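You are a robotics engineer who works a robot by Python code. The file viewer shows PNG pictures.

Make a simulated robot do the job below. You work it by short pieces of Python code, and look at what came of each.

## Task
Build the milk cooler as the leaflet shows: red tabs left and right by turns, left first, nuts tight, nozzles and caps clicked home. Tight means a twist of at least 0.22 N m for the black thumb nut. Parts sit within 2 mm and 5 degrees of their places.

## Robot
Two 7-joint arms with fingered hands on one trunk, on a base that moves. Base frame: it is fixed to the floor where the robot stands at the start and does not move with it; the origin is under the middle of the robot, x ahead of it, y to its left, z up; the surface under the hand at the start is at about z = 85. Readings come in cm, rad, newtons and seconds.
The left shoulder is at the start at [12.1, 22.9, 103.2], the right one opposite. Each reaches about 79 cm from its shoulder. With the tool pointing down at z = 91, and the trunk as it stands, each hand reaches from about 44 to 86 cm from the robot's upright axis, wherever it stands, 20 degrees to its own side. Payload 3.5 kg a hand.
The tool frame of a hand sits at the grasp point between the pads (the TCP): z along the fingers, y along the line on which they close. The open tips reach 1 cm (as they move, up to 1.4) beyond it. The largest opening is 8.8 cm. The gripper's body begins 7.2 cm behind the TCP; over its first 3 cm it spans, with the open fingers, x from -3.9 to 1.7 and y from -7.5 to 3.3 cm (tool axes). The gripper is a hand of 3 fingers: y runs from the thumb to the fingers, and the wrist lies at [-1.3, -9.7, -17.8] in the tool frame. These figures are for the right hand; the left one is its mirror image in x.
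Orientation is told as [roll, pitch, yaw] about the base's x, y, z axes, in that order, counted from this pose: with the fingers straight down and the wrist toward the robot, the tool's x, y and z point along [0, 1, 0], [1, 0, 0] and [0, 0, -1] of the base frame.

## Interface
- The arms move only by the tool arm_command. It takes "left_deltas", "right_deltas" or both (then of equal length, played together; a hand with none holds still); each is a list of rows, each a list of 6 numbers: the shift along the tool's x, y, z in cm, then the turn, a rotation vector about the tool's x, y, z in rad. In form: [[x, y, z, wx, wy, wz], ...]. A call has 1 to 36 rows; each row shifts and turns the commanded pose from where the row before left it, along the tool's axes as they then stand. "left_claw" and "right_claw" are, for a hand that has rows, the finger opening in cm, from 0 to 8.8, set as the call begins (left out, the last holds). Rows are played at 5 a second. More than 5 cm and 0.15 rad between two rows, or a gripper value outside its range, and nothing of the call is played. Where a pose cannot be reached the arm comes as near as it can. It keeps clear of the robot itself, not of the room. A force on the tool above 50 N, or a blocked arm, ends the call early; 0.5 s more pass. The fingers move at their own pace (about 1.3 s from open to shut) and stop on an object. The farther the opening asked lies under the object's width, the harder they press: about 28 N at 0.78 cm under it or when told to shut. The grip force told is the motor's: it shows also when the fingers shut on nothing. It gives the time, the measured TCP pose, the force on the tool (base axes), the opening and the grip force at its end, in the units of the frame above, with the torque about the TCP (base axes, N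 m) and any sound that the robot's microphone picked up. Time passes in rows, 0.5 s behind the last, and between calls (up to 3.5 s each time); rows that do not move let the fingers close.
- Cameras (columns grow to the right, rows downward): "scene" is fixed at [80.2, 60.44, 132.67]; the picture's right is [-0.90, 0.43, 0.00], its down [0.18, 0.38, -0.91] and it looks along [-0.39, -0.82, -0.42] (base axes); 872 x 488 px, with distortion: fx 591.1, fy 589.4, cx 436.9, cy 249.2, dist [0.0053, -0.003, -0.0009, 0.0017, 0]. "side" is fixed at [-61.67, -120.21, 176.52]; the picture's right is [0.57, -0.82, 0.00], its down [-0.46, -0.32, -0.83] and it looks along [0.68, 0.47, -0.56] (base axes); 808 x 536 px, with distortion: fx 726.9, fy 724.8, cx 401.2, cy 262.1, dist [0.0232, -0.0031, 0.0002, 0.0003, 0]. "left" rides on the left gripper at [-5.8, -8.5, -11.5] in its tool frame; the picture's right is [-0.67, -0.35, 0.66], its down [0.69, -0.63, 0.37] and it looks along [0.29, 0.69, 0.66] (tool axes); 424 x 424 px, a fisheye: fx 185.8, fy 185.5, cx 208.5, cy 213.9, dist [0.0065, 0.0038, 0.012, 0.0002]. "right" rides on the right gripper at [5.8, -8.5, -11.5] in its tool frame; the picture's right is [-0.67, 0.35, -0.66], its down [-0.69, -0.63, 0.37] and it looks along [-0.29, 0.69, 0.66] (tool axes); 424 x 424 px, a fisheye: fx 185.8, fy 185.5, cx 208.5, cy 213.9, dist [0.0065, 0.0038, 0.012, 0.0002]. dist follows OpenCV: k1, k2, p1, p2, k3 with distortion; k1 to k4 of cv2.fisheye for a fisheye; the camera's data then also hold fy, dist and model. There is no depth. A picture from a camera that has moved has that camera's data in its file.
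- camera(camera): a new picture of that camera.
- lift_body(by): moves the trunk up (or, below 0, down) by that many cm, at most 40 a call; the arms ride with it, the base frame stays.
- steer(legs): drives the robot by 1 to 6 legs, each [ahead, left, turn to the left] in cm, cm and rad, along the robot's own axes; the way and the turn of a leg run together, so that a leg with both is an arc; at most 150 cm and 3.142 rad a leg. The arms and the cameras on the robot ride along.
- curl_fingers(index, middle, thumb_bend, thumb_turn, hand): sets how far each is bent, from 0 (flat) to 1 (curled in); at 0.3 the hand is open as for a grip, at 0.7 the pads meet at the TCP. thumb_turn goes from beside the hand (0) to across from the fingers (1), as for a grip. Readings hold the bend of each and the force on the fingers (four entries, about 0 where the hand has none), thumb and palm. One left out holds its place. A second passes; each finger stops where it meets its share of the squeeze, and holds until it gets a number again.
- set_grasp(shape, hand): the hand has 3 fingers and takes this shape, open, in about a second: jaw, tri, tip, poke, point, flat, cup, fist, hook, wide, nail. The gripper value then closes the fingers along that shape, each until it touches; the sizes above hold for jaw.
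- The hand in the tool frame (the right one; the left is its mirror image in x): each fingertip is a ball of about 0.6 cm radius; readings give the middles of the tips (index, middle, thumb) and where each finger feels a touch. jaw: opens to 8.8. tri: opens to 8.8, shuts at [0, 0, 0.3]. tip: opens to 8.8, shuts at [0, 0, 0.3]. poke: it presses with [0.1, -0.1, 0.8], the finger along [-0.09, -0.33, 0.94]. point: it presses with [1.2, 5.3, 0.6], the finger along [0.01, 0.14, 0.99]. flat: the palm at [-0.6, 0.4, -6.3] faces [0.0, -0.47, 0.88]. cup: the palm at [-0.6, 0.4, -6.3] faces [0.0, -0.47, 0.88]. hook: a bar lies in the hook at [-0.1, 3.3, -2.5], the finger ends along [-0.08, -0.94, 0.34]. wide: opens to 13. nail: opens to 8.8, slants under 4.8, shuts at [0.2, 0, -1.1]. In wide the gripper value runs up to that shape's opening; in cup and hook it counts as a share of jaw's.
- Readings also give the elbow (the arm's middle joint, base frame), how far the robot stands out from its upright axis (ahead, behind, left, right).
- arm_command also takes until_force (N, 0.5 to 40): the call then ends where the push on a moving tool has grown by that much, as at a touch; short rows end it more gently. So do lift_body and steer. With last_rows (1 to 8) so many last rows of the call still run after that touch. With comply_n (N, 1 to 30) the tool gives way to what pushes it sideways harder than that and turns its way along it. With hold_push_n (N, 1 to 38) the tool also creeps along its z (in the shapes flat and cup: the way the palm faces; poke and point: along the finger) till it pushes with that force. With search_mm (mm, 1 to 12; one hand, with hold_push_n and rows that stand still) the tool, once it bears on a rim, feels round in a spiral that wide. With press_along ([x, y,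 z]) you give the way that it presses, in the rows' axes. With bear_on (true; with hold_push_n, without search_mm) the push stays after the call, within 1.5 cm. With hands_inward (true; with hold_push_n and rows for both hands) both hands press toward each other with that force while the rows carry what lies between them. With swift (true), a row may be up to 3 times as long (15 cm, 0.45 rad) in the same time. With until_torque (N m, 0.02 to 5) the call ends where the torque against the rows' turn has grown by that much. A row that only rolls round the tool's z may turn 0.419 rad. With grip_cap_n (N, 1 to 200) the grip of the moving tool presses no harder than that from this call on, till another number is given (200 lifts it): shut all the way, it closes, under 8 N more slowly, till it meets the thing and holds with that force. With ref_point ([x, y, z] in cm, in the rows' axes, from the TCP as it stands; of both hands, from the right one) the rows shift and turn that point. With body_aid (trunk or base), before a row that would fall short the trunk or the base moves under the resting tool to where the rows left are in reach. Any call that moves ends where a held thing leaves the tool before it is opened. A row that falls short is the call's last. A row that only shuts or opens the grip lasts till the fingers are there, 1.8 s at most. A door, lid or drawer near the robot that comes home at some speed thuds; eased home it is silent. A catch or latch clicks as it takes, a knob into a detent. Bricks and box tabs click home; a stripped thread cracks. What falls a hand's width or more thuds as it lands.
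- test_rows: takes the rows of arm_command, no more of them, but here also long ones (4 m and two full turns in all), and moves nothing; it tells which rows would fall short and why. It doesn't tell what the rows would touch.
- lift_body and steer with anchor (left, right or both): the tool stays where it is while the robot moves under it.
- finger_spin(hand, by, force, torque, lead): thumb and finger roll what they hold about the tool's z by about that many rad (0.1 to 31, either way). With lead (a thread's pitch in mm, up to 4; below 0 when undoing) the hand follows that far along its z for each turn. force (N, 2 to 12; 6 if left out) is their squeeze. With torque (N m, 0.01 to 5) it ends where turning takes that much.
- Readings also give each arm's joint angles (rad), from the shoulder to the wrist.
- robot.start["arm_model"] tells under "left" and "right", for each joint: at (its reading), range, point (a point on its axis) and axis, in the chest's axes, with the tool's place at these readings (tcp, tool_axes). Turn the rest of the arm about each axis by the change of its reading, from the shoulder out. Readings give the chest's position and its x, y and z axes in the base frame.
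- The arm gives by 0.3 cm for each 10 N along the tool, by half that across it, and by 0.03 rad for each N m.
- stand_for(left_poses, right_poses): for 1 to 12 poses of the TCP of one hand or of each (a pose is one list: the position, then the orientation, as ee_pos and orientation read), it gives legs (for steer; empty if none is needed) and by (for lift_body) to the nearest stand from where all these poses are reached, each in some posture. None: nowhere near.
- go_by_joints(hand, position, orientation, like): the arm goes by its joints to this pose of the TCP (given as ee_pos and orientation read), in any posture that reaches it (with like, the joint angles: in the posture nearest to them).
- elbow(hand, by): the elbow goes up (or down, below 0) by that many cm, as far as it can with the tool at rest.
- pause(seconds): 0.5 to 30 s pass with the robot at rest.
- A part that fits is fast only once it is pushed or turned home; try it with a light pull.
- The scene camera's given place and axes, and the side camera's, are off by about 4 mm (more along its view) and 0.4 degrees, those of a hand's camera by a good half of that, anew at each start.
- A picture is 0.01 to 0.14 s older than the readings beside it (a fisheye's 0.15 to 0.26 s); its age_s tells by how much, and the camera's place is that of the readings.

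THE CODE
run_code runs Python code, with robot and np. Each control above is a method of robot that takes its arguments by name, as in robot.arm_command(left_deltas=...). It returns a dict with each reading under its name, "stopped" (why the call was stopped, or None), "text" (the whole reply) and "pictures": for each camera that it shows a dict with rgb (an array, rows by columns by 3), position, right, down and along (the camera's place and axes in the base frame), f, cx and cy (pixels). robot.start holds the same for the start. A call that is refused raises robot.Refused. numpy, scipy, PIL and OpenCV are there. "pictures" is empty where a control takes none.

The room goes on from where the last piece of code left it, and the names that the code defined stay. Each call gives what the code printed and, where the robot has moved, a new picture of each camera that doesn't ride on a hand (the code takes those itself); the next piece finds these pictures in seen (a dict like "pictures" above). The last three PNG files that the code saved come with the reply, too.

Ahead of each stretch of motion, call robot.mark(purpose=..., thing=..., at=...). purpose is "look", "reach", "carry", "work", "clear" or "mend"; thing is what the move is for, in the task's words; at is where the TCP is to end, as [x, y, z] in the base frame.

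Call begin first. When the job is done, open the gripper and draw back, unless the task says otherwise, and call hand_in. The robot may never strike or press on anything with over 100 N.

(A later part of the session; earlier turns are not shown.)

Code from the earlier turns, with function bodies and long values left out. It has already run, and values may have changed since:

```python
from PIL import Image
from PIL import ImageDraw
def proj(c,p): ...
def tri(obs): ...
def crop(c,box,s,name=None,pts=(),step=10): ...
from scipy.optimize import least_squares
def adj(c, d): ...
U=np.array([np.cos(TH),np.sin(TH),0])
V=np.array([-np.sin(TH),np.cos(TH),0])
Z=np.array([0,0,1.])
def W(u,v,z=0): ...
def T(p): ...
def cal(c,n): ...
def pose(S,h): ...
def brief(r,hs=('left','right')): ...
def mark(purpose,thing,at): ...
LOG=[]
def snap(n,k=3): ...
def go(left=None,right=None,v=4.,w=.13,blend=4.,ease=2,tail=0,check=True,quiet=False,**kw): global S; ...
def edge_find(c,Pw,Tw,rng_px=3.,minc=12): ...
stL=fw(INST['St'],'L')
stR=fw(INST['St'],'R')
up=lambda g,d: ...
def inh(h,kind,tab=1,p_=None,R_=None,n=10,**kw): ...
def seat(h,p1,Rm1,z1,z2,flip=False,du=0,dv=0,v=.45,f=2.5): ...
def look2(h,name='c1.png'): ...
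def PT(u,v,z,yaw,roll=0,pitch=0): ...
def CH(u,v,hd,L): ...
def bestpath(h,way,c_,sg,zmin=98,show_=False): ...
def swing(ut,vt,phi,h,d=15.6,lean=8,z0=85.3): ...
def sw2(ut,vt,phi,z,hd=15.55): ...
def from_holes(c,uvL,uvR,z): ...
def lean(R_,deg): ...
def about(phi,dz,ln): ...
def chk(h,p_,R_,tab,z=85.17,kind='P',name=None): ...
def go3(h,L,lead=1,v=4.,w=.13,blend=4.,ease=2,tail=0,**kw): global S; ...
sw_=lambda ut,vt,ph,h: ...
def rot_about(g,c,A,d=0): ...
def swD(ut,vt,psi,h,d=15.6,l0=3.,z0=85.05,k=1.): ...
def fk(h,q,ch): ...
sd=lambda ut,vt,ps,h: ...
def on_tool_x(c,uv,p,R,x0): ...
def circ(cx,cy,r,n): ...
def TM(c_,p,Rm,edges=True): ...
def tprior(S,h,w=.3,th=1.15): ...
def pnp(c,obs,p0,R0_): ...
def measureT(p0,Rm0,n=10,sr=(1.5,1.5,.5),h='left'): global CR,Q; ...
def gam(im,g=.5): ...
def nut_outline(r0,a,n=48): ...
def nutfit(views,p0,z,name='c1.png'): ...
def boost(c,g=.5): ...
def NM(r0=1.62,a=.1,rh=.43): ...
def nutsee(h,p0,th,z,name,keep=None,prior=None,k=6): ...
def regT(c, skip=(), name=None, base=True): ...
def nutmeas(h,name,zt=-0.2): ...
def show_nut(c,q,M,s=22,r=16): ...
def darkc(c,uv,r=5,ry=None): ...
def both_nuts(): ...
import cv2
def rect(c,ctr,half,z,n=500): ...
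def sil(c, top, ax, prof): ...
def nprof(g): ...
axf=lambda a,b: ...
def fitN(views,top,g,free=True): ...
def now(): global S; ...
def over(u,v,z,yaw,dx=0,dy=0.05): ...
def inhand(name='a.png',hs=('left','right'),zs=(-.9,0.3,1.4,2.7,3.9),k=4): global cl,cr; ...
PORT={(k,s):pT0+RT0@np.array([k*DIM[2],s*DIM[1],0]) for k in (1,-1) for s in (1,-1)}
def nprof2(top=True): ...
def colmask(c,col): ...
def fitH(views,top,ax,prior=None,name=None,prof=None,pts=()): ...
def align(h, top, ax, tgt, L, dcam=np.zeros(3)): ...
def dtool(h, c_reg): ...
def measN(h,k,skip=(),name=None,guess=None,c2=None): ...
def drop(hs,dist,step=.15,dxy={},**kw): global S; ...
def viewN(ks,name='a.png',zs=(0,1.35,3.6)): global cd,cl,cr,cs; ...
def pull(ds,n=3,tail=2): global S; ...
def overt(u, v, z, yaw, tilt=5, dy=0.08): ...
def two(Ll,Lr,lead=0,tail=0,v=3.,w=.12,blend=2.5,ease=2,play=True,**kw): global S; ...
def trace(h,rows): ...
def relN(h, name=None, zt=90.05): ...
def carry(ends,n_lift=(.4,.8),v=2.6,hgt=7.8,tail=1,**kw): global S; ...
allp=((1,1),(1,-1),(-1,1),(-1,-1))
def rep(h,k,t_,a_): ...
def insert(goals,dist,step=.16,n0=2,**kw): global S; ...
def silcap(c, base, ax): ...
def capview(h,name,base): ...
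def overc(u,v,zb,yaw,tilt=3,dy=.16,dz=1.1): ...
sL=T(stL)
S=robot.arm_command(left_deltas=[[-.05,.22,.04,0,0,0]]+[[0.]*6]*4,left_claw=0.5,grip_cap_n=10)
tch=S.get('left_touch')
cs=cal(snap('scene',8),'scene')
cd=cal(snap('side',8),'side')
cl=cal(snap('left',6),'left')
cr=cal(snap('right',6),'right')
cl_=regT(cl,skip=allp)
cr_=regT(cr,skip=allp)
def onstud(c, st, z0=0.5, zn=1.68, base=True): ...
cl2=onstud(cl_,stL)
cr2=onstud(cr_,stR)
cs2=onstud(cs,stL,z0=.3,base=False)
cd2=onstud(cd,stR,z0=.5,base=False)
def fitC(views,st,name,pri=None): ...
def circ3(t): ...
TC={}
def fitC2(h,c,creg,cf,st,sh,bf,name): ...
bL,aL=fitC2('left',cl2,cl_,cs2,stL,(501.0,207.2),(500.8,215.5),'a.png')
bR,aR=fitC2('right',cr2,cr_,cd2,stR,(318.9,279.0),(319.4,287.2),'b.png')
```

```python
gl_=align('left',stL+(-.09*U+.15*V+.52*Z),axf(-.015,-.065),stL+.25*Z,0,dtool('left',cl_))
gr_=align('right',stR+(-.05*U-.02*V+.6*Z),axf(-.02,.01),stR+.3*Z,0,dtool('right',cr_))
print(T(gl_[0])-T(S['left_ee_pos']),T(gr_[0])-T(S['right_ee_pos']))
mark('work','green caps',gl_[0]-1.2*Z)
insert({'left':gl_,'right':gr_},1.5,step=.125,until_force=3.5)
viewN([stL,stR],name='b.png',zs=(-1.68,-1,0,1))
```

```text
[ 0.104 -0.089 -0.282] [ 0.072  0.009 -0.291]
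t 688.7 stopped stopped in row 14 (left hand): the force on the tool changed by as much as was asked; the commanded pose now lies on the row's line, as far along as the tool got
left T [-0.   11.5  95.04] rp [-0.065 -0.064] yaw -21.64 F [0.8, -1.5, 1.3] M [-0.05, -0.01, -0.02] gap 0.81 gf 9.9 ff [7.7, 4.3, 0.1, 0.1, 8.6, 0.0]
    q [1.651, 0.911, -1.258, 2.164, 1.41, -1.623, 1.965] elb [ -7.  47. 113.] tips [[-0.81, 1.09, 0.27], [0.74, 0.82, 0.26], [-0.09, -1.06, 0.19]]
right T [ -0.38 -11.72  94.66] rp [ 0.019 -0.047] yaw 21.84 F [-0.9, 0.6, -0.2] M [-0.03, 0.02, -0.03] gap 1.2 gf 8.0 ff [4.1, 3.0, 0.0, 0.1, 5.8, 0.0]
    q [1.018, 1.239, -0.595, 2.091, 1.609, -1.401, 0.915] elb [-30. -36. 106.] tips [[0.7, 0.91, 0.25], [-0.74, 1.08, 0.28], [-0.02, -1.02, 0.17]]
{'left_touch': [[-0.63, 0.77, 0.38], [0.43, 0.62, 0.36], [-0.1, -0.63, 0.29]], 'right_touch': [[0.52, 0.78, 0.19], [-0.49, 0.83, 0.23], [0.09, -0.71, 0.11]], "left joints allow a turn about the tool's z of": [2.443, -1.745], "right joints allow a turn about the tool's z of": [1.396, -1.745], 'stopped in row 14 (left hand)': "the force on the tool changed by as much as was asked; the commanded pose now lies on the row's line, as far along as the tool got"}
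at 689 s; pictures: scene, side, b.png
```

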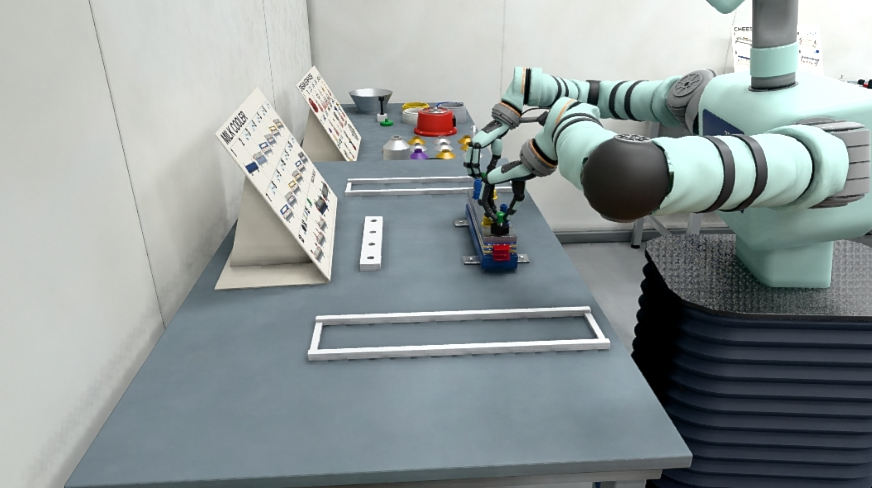

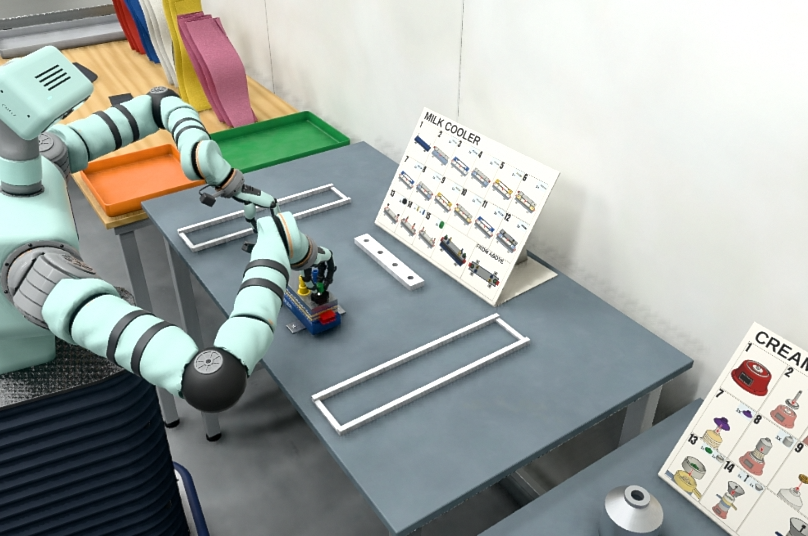

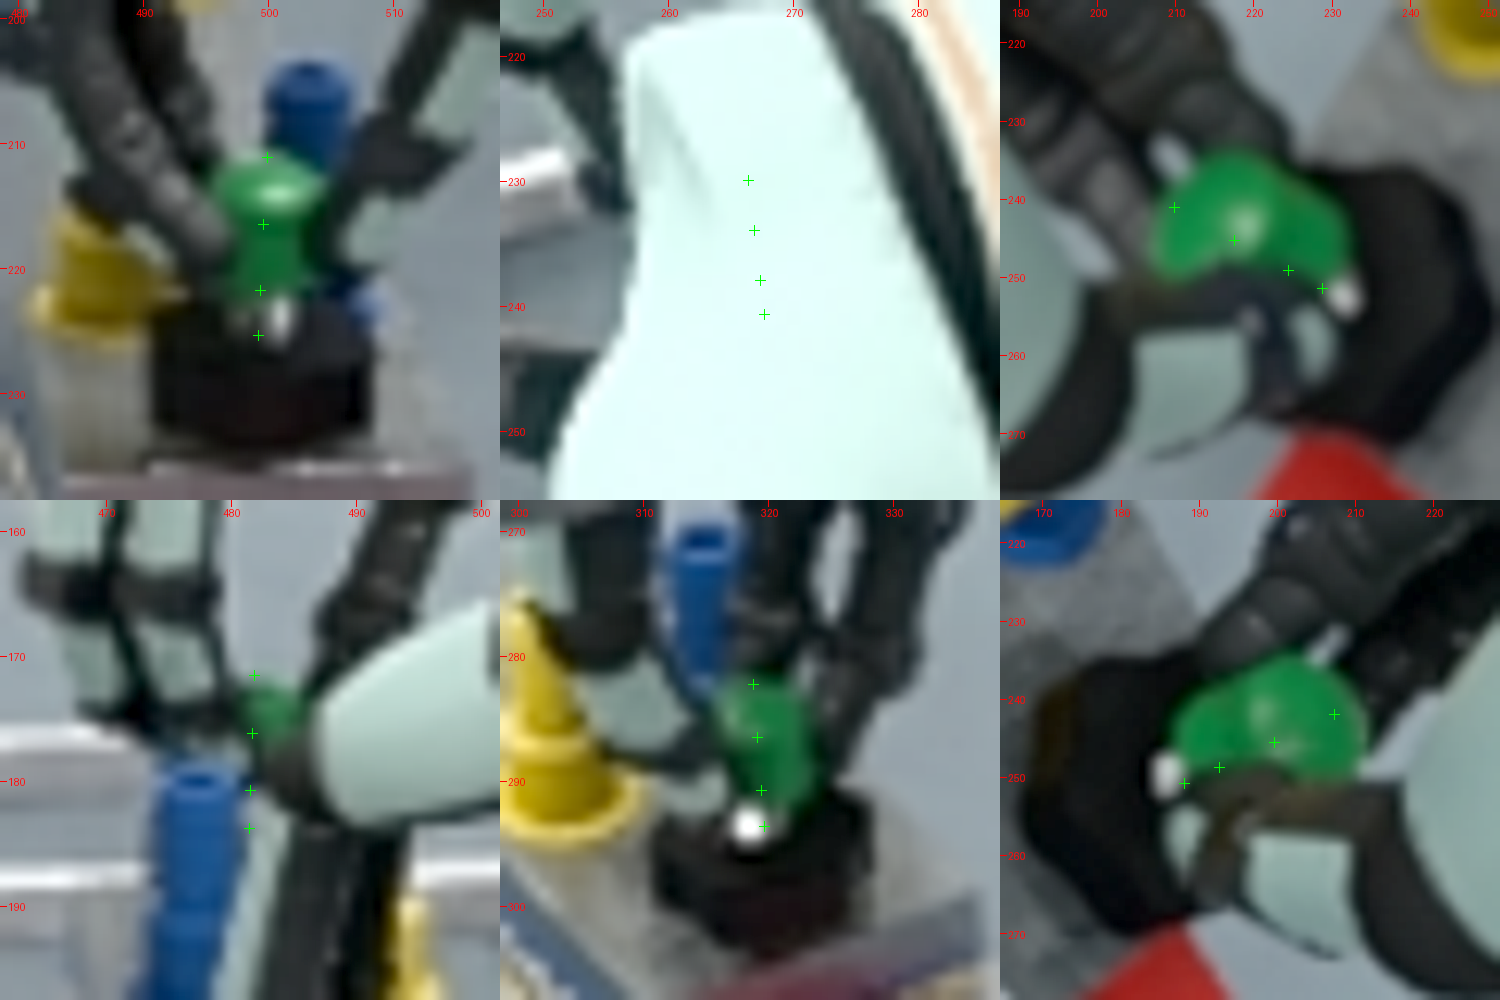

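```python
mark('work','green cap',np.array(S['left_ee_pos'])-.6*Z)
drop(['left'],1.05,step=.15,until_force=15,grip_cap_n=14)
if S.get('heard')=='snap':
    mark('work','green cap',np.array(S['right_ee_pos'])-.6*Z)
    drop(['right'],1.05,step=.15,until_force=15,grip_cap_n=14)
viewN([stL,stR],name='b.png',zs=(-1.68,-1,0,1))
```

```text
t 690.4 stopped None
left T [ 0.02 11.65 94.43] rp [-0.07  -0.067] yaw -21.7 F [0.6, 1.2, 14.3] M [-0.03, -0.03, 0.0] gap 0.89 gf 14.3 ff [9.6, 7.9, 0.0, 0.0, 14.7, 0.0]
    q [1.635, 0.908, -1.26, 2.162, 1.389, -1.614, 1.963] elb [ -7.  47. 113.] tips [[-0.81, 1.09, 0.27], [0.77, 0.76, 0.21], [-0.1, -0.95, 0.1]]
{'left_touch': [[-0.55, 0.84, 0.33], [0.46, 0.53, 0.27], [-0.07, -0.49, 0.24]], 'right_touch': [[0.45, 0.75, 0.2], [-0.49, 0.83, 0.23], [-0.06, -0.54, 0.15]], "left joints allow a turn about the tool's z of": [2.618, -1.745], 'heard': 'snap'}
t 692.2 stopped None
right T [ -0.41 -11.86  94.36] rp [ 0.018 -0.053] yaw 21.9 F [2.3, -1.5, 15.0] M [-0.01, -0.07, 0.01] gap 1.19 gf 13.8 ff [8.3, 9.2, 0.0, 0.0, 12.2, 0.1]
    q [1.0, 1.232, -0.595, 2.091, 1.585, -1.384, 0.904] elb [-30. -36. 105.] tips [[0.7, 0.91, 0.25], [-0.85, 1.07, 0.17], [-0.01, -0.77, 0.07]]
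{'left_touch': [[-0.54, 0.82, 0.36], [0.47, 0.55, 0.22], [0.0, -0.58, 0.23]], 'right_touch': [[0.42, 0.82, 0.32], [-0.58, 0.9, 0.16], [0.02, -0.43, 0.17]], "right joints allow a turn about the tool's z of": [1.396, -1.745], 'heard': 'snap'}
at 692 s; pictures: scene, side, b.png
```

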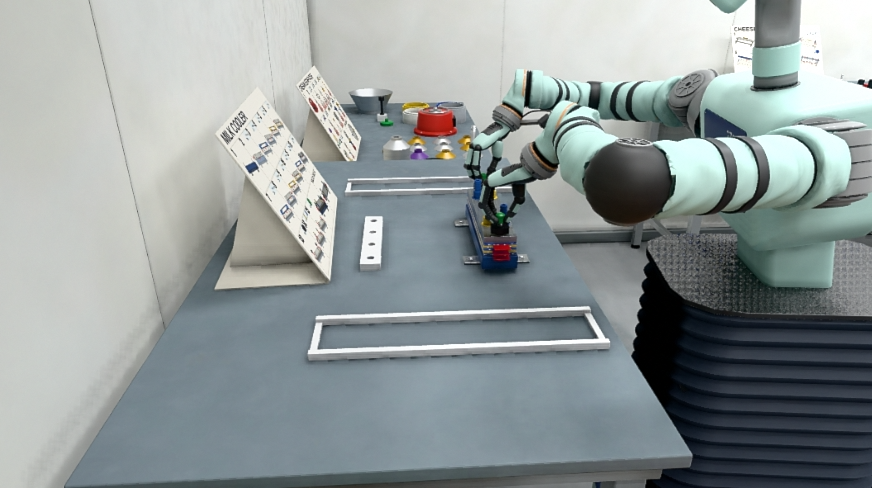

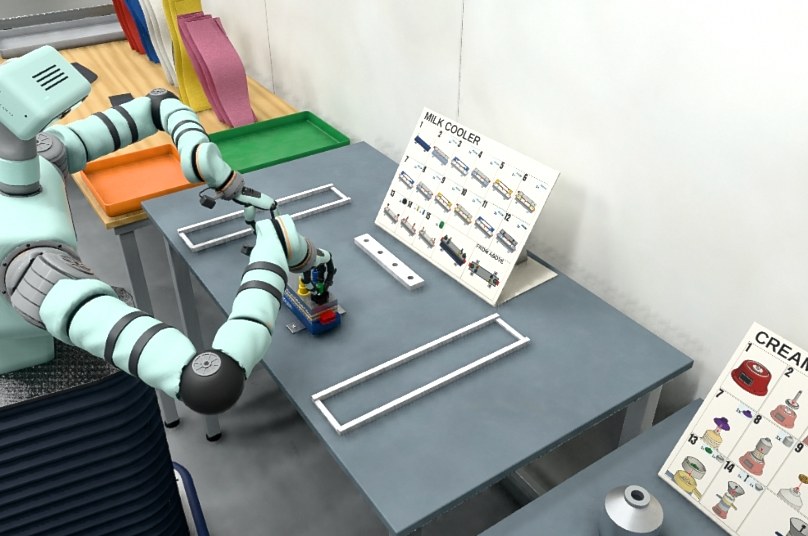

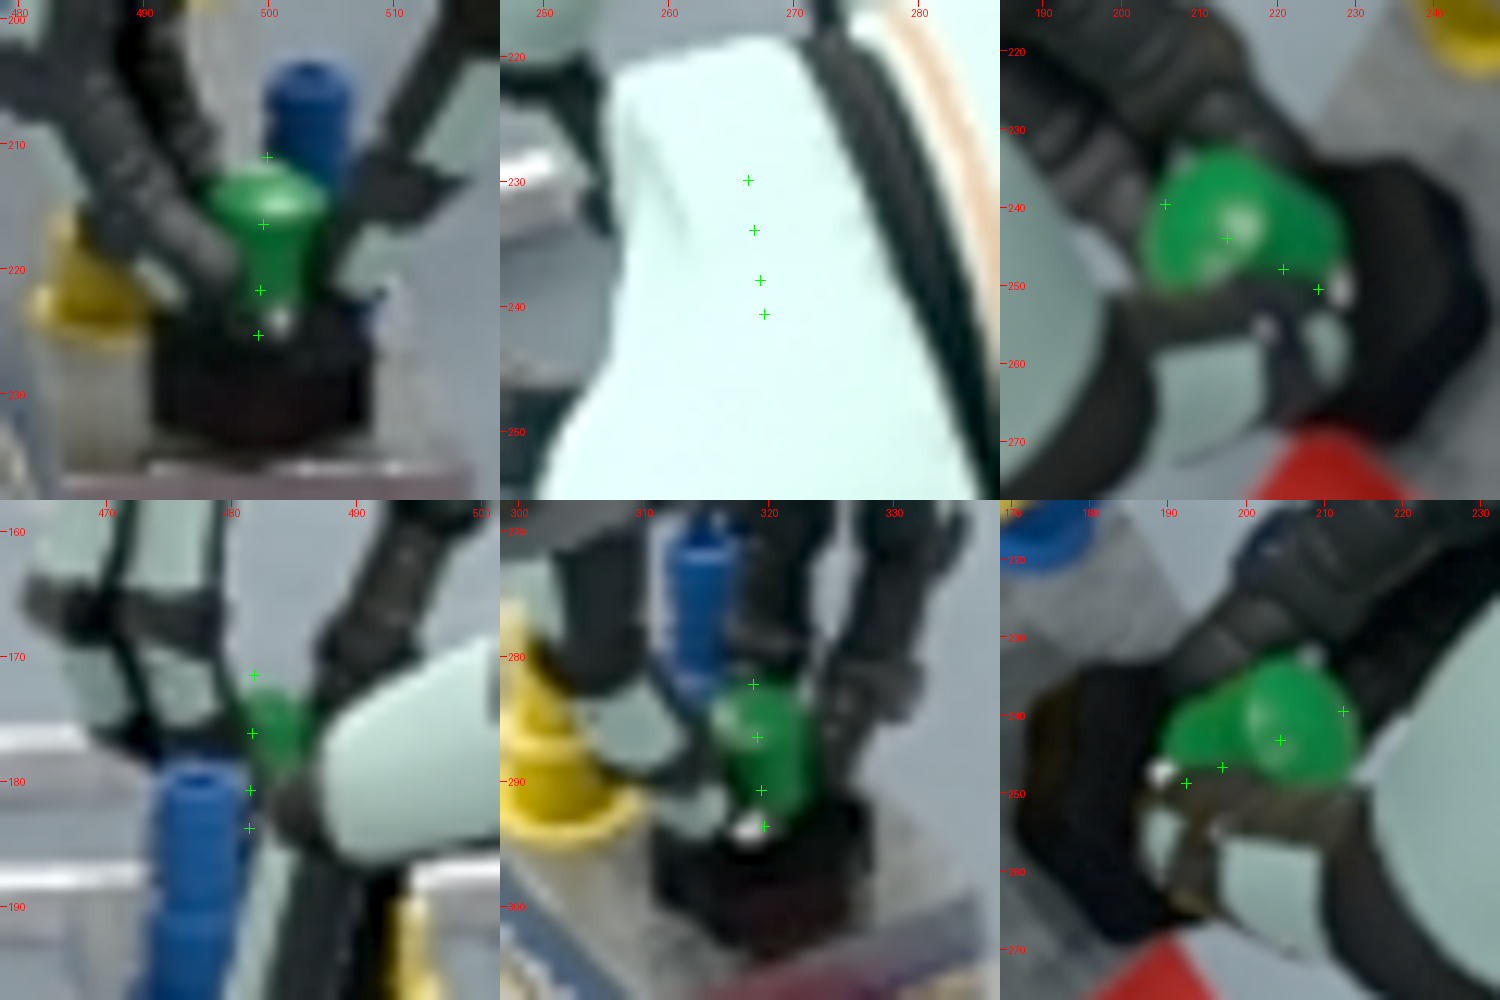

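```python
mark('work','green caps',np.array(S['left_ee_pos'])+.3*Z)
pull({'left':.88,'right':.9},n=5)
viewN([stL,stR],name='b.png',zs=(-1.68,-1,0,1))
```

```text
t 693.6 stopped None
left T [-0.16 11.44 94.68] rp [-0.067 -0.062] yaw -21.76 F [-1.1, -1.1, -4.4] M [0.01, 0.02, 0.0] gap 0.92 gf 13.9 ff [10.8, 9.6, 0.0, 0.1, 12.0, 0.0]
    q [1.646, 0.909, -1.26, 2.164, 1.408, -1.621, 1.967] elb [ -7.  47. 113.] tips [[-0.7, 1.02, 0.31], [0.67, 0.88, 0.29], [-0.09, -1.02, 0.26]]
right T [ -0.21 -11.7   94.51] rp [ 0.019 -0.047] yaw 21.9 F [-1.2, 0.7, -2.1] M [0.0, 0.02, 0.0] gap 1.07 gf 13.7 ff [5.8, 5.4, 0.0, 0.1, 10.8, 0.0]
    q [1.012, 1.241, -0.597, 2.098, 1.602, -1.396, 0.916] elb [-30. -36. 106.] tips [[0.82, 0.91, 0.3], [-0.79, 0.99, 0.29], [0.01, -0.95, 0.09]]
{'left_mean force': [-1.24, -0.31, -4.29], 'left_touch': [[-0.47, 0.79, 0.26], [0.46, 0.58, 0.51], [-0.03, -0.56, 0.09]], 'right_mean force': [-0.42, 1.84, -1.53], 'right_touch': [[0.51, 0.65, 0.19], [-0.6, 0.88, 0.22], [-0.01, -0.49, 0.05]], "left joints allow a turn about the tool's z of": [2.443, -1.745], "right joints allow a turn about the tool's z of": [1.396, -1.745]}
at 694 s; pictures: scene, side, b.png
```

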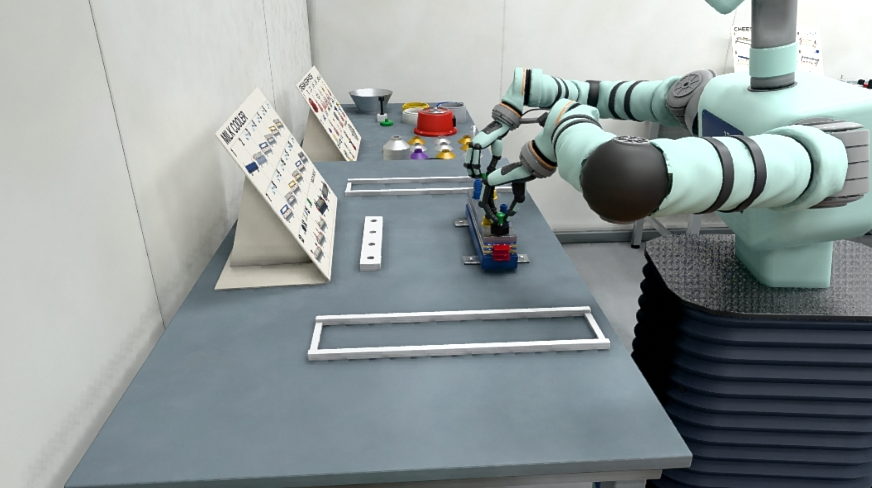

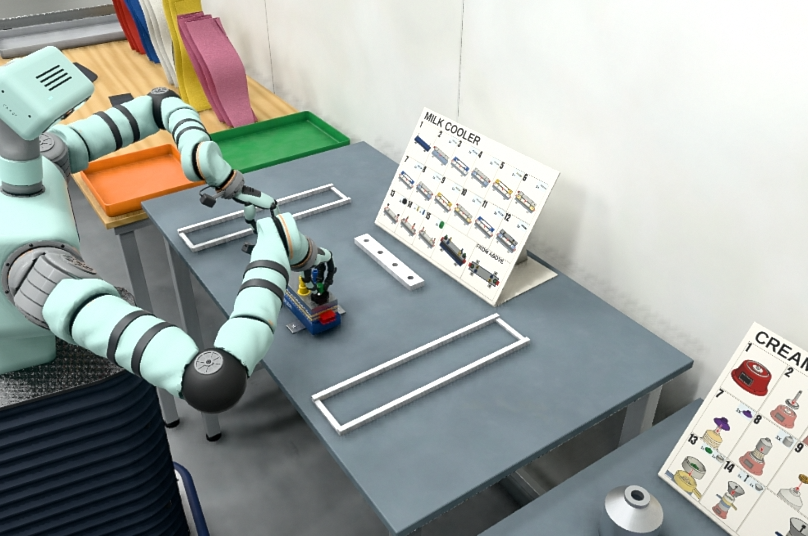

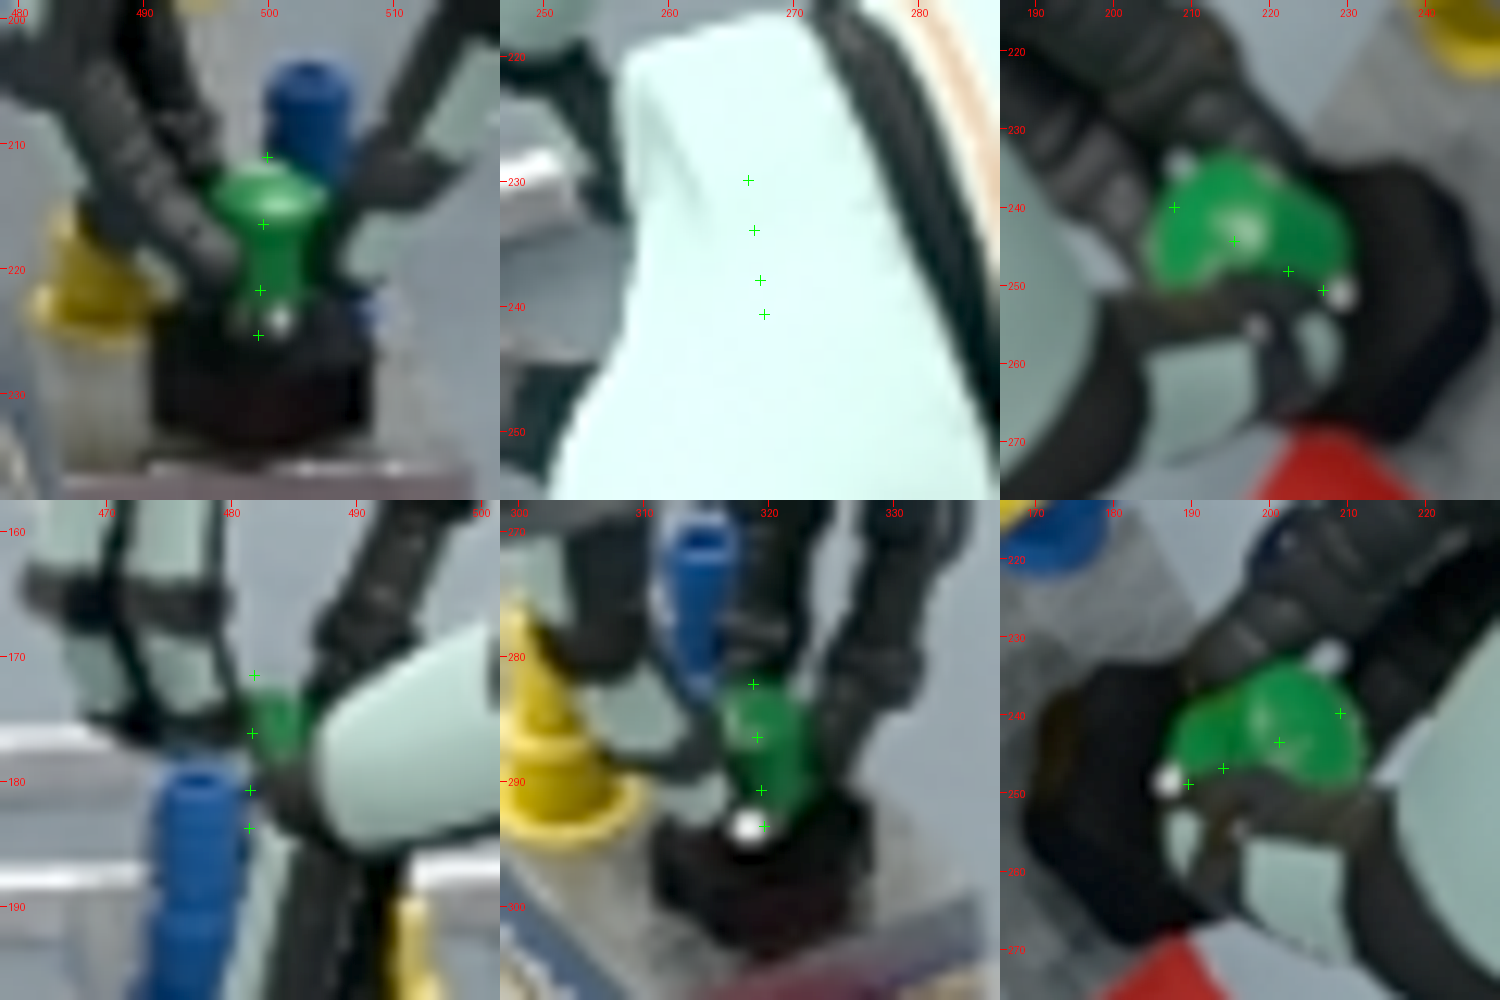

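```python
pl,Rl=pose(S,'left'); pr,Rr=pose(S,'right')
eL=PT(2,21,105,-25); eR=PT(2,-21,105,25)
mark('clear','milk cooler',eL[0])
two([(pl+4.5*Z,Rl),eL],[(pr+4.5*Z,Rr),eR],lead=2,tail=0,v=2.6,blend=2.5,ease=2,left_claw=7.0,right_claw=7.0)
cs=cal(snap('scene',8),'scene'); cd=cal(snap('side',8),'side'); cl=cal(snap('left',6),'left'); cr=cal(snap('right',6),'right')
box=[W(u,v,z) for u in (-6,6) for v in (-17,17) for z in (85,96)]
def view(c,w=900,h=750):
    uv=proj(c,np.array(box)); a=np.maximum(uv.min(0)-4,0).astype(int); b=np.minimum(uv.max(0)+4,c['rgb'].shape[1::-1]).astype(int); s=min(w/(b-a)[0],h/(b-a)[1])
    return gam(crop(c,(a[0],a[1],b[0],b[1]),s,None,step=0),.8)
for nm,cc in (('a.png',(cs,cd)),('b.png',(cl,cr))):
    im=Image.new('RGB',(1800,750))
    for i,c_ in enumerate(cc): im.paste(view(c_),(900*i,0))
    im.save(nm)
```

```text
rows 10
t 697.9 stopped None
left T [  2.05  21.22 105.06] rp [-0.005 -0.003] yaw -25.31 F [0.1, 1.3, -0.3] M [-0.05, 0.01, -0.01] gap 6.99 gf 0.0 ff [0.0, 0.1, 0.0, 0.0, 0.1, 0.1]
    q [1.752, 1.253, -1.089, 2.138, 1.834, -1.599, 1.529] elb [-12.  54. 119.] tips [[-0.7, 4.07, 0.32], [0.71, 4.06, 0.33], [0.07, -4.25, 0.2]]
right T [  1.93 -20.9  104.9 ] rp [0.002 0.008] yaw 24.77 F [-1.2, 0.1, -0.4] M [0.0, -0.02, -0.01] gap 6.71 gf 0.0 ff [0.0, 0.0, 0.1, 0.1, 0.1, 0.0]
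    q [1.216, 1.367, -0.529, 1.752, 2.068, -1.602, 0.576] elb [-31. -37. 112.] tips [[0.64, 4.1, 0.23], [-0.8, 4.11, 0.24], [-0.03, -4.15, 0.17]]
{"left joints allow a turn about the tool's z of": [1.745, -1.745], "right joints allow a turn about the tool's z of": [2.443, -1.047]}
at 698 s; pictures: scene, side, a.png, b.png
```

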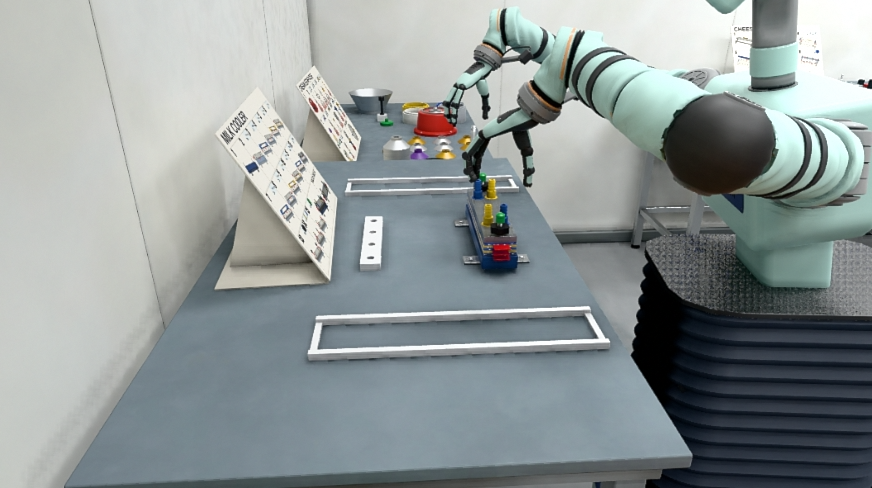

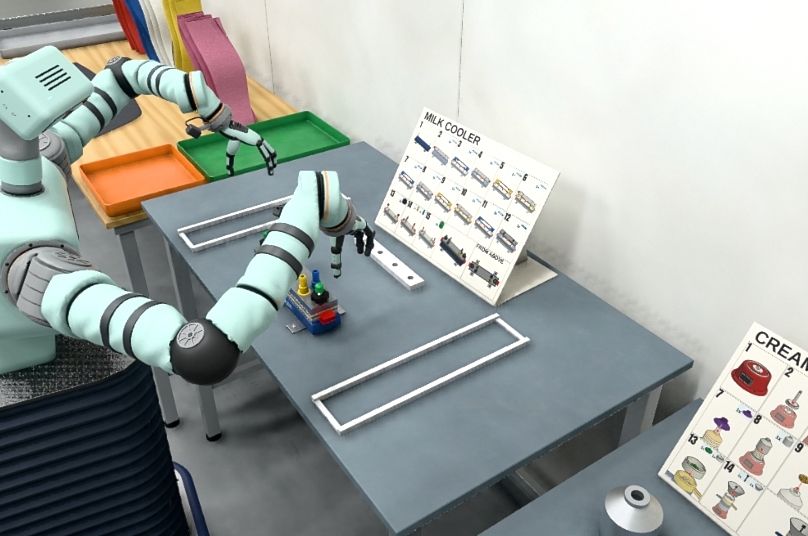

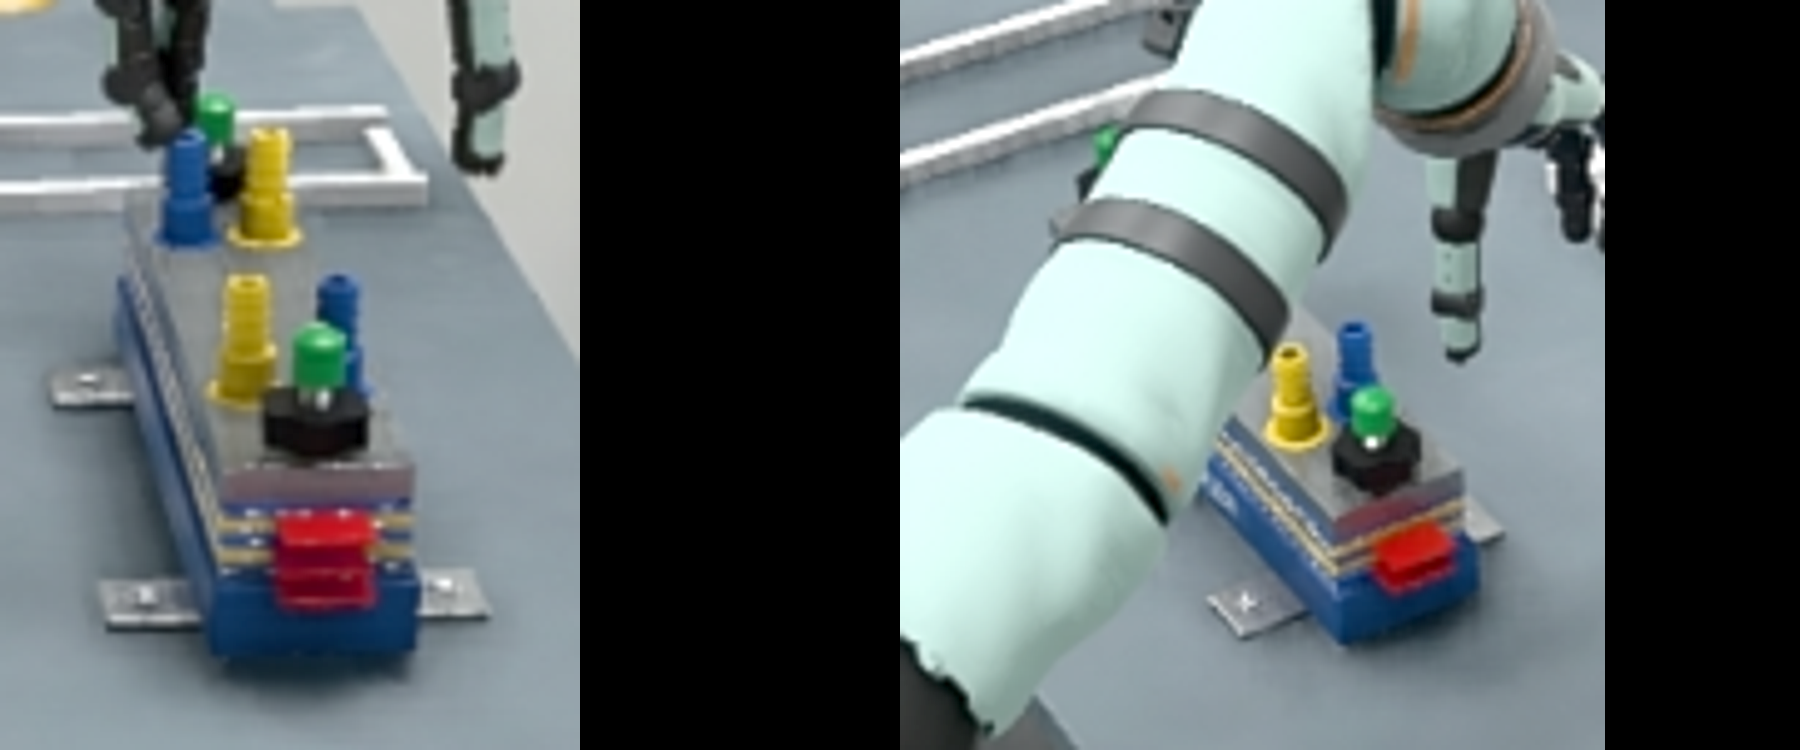

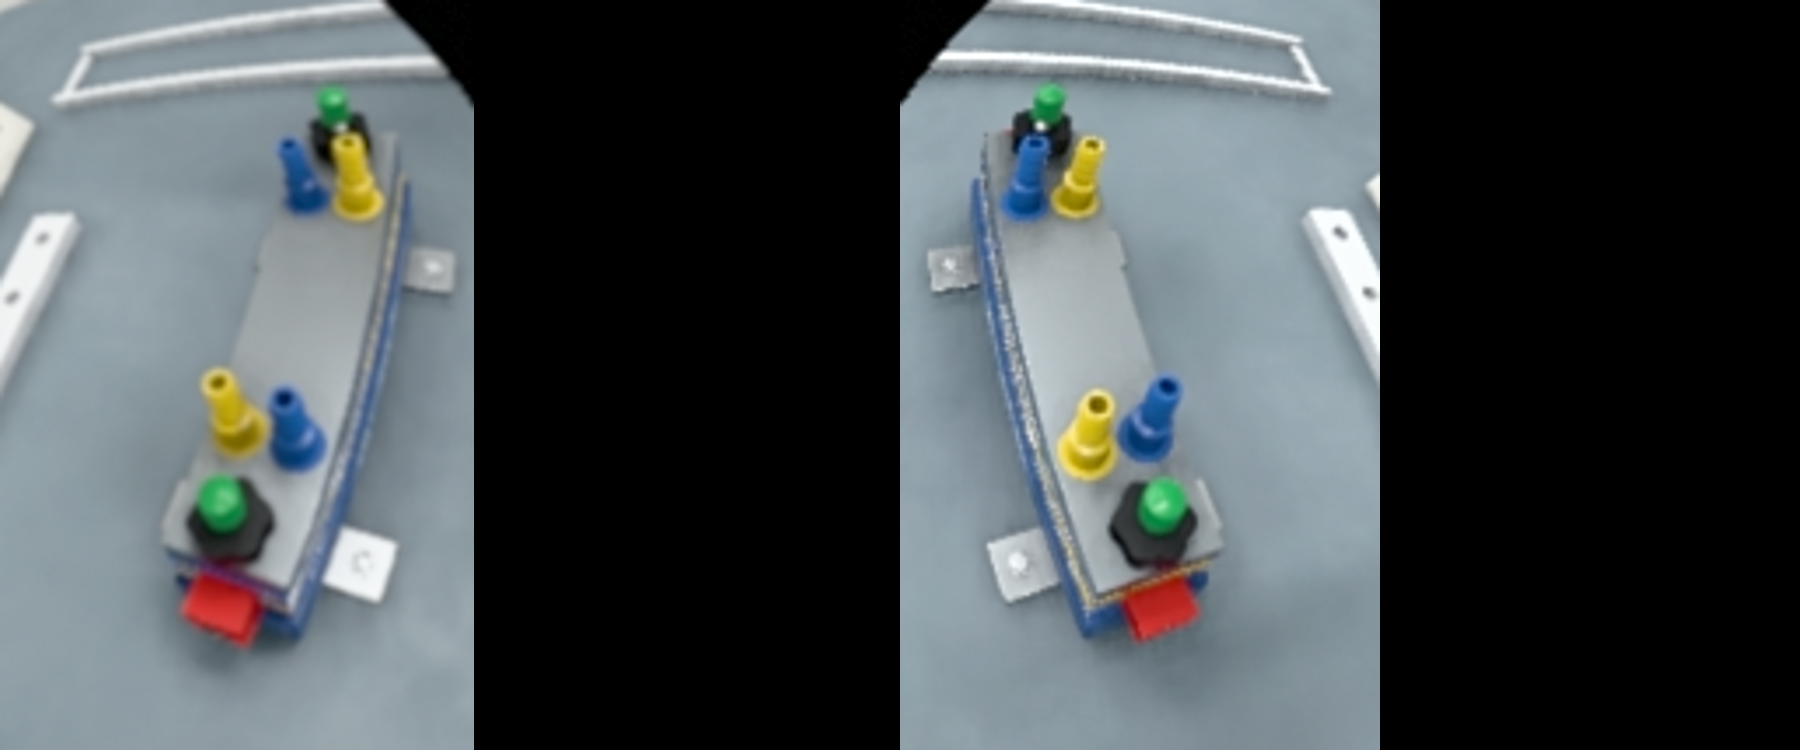

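```python
cl_=regT(cl,skip=allp); cr_=regT(cr,skip=allp)
for k in allp:
    vs=[cl_,cr_]; top=PORT[k]+3.6*Z
    obs=[(c_,darkc(c_,proj(c_,top),3)) for c_ in vs]
    t_,e=tri(obs); d=T(t_)-T(PORT[k]); print(k,'mouth - port',d.round(2),'lean deg',np.degrees(np.hypot(*d[:2])/3.6).round(1),e)
for st in (stL,stR):
    obs=[]
    for c_ in (cl_,cr_,cs):
        uv=proj(c_,st-.2*Z).round().astype(int); g=colmask(c_,'g')[uv[1]-12:uv[1]+13,uv[0]-12:uv[0]+13]; w=np.clip(g-15,0,25); yy,xx=np.mgrid[-12:13,-12:13]
        obs.append((c_,uv+np.array([(w*xx).sum(),(w*yy).sum()])/w.sum()))
    p,e=tri(obs); print('cap middle - stud tip',(T(p)-T(st)).round(2),e)
im=Image.new('RGB',(1500,1000))
im.paste(gam(crop(cs,(470,195,530,280),11,None,step=0),.7),(0,0))
im.paste(gam(crop(cd,(430,225,510,300),10,None,step=0),1.),(700,0))
im.save('a.png')
```

```text
camera shift u,v,z -0.115 0.068 -0.046 rot mrad [ 0.3  1.1 -5.9] 117
camera shift u,v,z -0.113 -0.039 0.005 rot mrad [ 0.3  2.4 -2.6] 128
(1, 1) mouth - port [0.08 0.05 3.69] lean deg 1.5 [array([0., 0.]), array([ 0., -0.])]
(1, -1) mouth - port [0.23 0.18 3.61] lean deg 4.7 [array([-0., -0.]), array([-0.,  0.])]
(-1, 1) mouth - port [-0.12  0.42  4.04] lean deg 7.0 [array([0., 0.]), array([ 0., -0.])]
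(-1, -1) mouth - port [-0.39 -0.44  4.37] lean deg 9.4 [array([-0.5, -0.1]), array([-0.6,  0.2])]
cap middle - stud tip [ 0.2  -0.06 -0.21] [array([-1.7, -2. ]), array([ 0.8, -0.2]), array([2.4, 1.3])]
cap middle - stud tip [-0.4   0.36 -0.62] [array([1.3, 0.3]), array([-3.6,  0.1]), array([-3.3, -1. ])]
at 698 s; pictures: a.png
```

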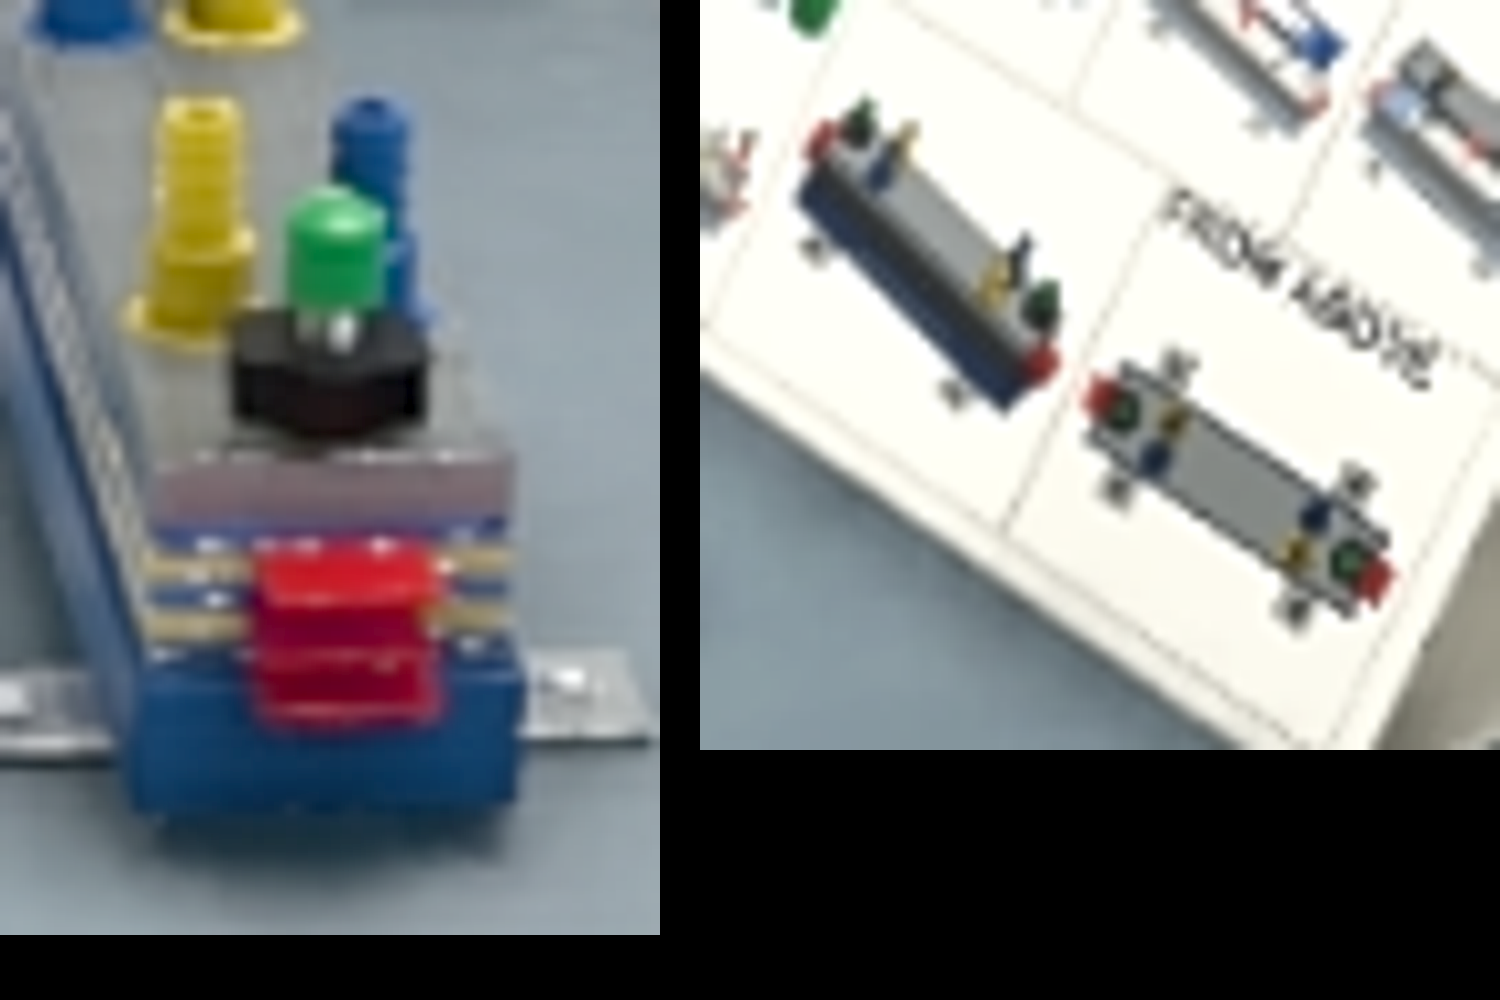

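```python
im=Image.new('RGB',(1600,1600))
for j,k in enumerate(allp):
    top=PORT[k]+3.6*Z; vs=[cl_,cr_,cs]+([cd] if k[1]<0 else [])
    prof=[(.63,0,1.5,1,0,6),(.82,2.3,3.4,0,0,5)]
    t_,a_=fitH(vs,top,Z,prof=prof)
    d=T(t_)-T(PORT[k]); print(k,'mouth - port',d.round(2),'foot',(T(t_-3.6*a_)-T(PORT[k])).round(2),'tilt',np.degrees([a_@U,a_@V]).round(1))
    for i,c_ in enumerate((cl_,cr_,cs,cd)):
        uv=proj(c_,PORT[k]+1.9*Z).round().astype(int); r=18
        P=sil(c_,top,Z,prof)[0]; I=gam(crop(c_,(uv[0]-r,uv[1]-r,uv[0]+r,uv[1]+r),200/r,None,step=0),.75); D_=ImageDraw.Draw(I)
        for w in np.r_[proj(c_,P),proj(c_,top)[None]]:
            w=(w-(uv-r)+.5)*200/r; D_.ellipse([w[0]-1.5,w[1]-1.5,w[0]+1.5,w[1]+1.5],fill=(255,0,0))
        im.paste(I,(400*i,400*j))
im.save('a.png')
```

```text
(1, 1) mouth - port [0.1  0.03 3.78] foot [0.03 0.18 0.18] tilt [ 1.1 -2.4]
(1, -1) mouth - port [0.18 0.08 3.4 ] foot [ 0.15  0.11 -0.2 ] tilt [ 0.4 -0.6]
(-1, 1) mouth - port [0.04 0.39 3.56] foot [ 0.02  0.04 -0.02] tilt [0.3 5.6]
(-1, -1) mouth - port [-0.1  -0.21  3.57] foot [-0.03 -0.37 -0.03] tilt [-1.1  2.5]
at 698 s; pictures: a.png
```

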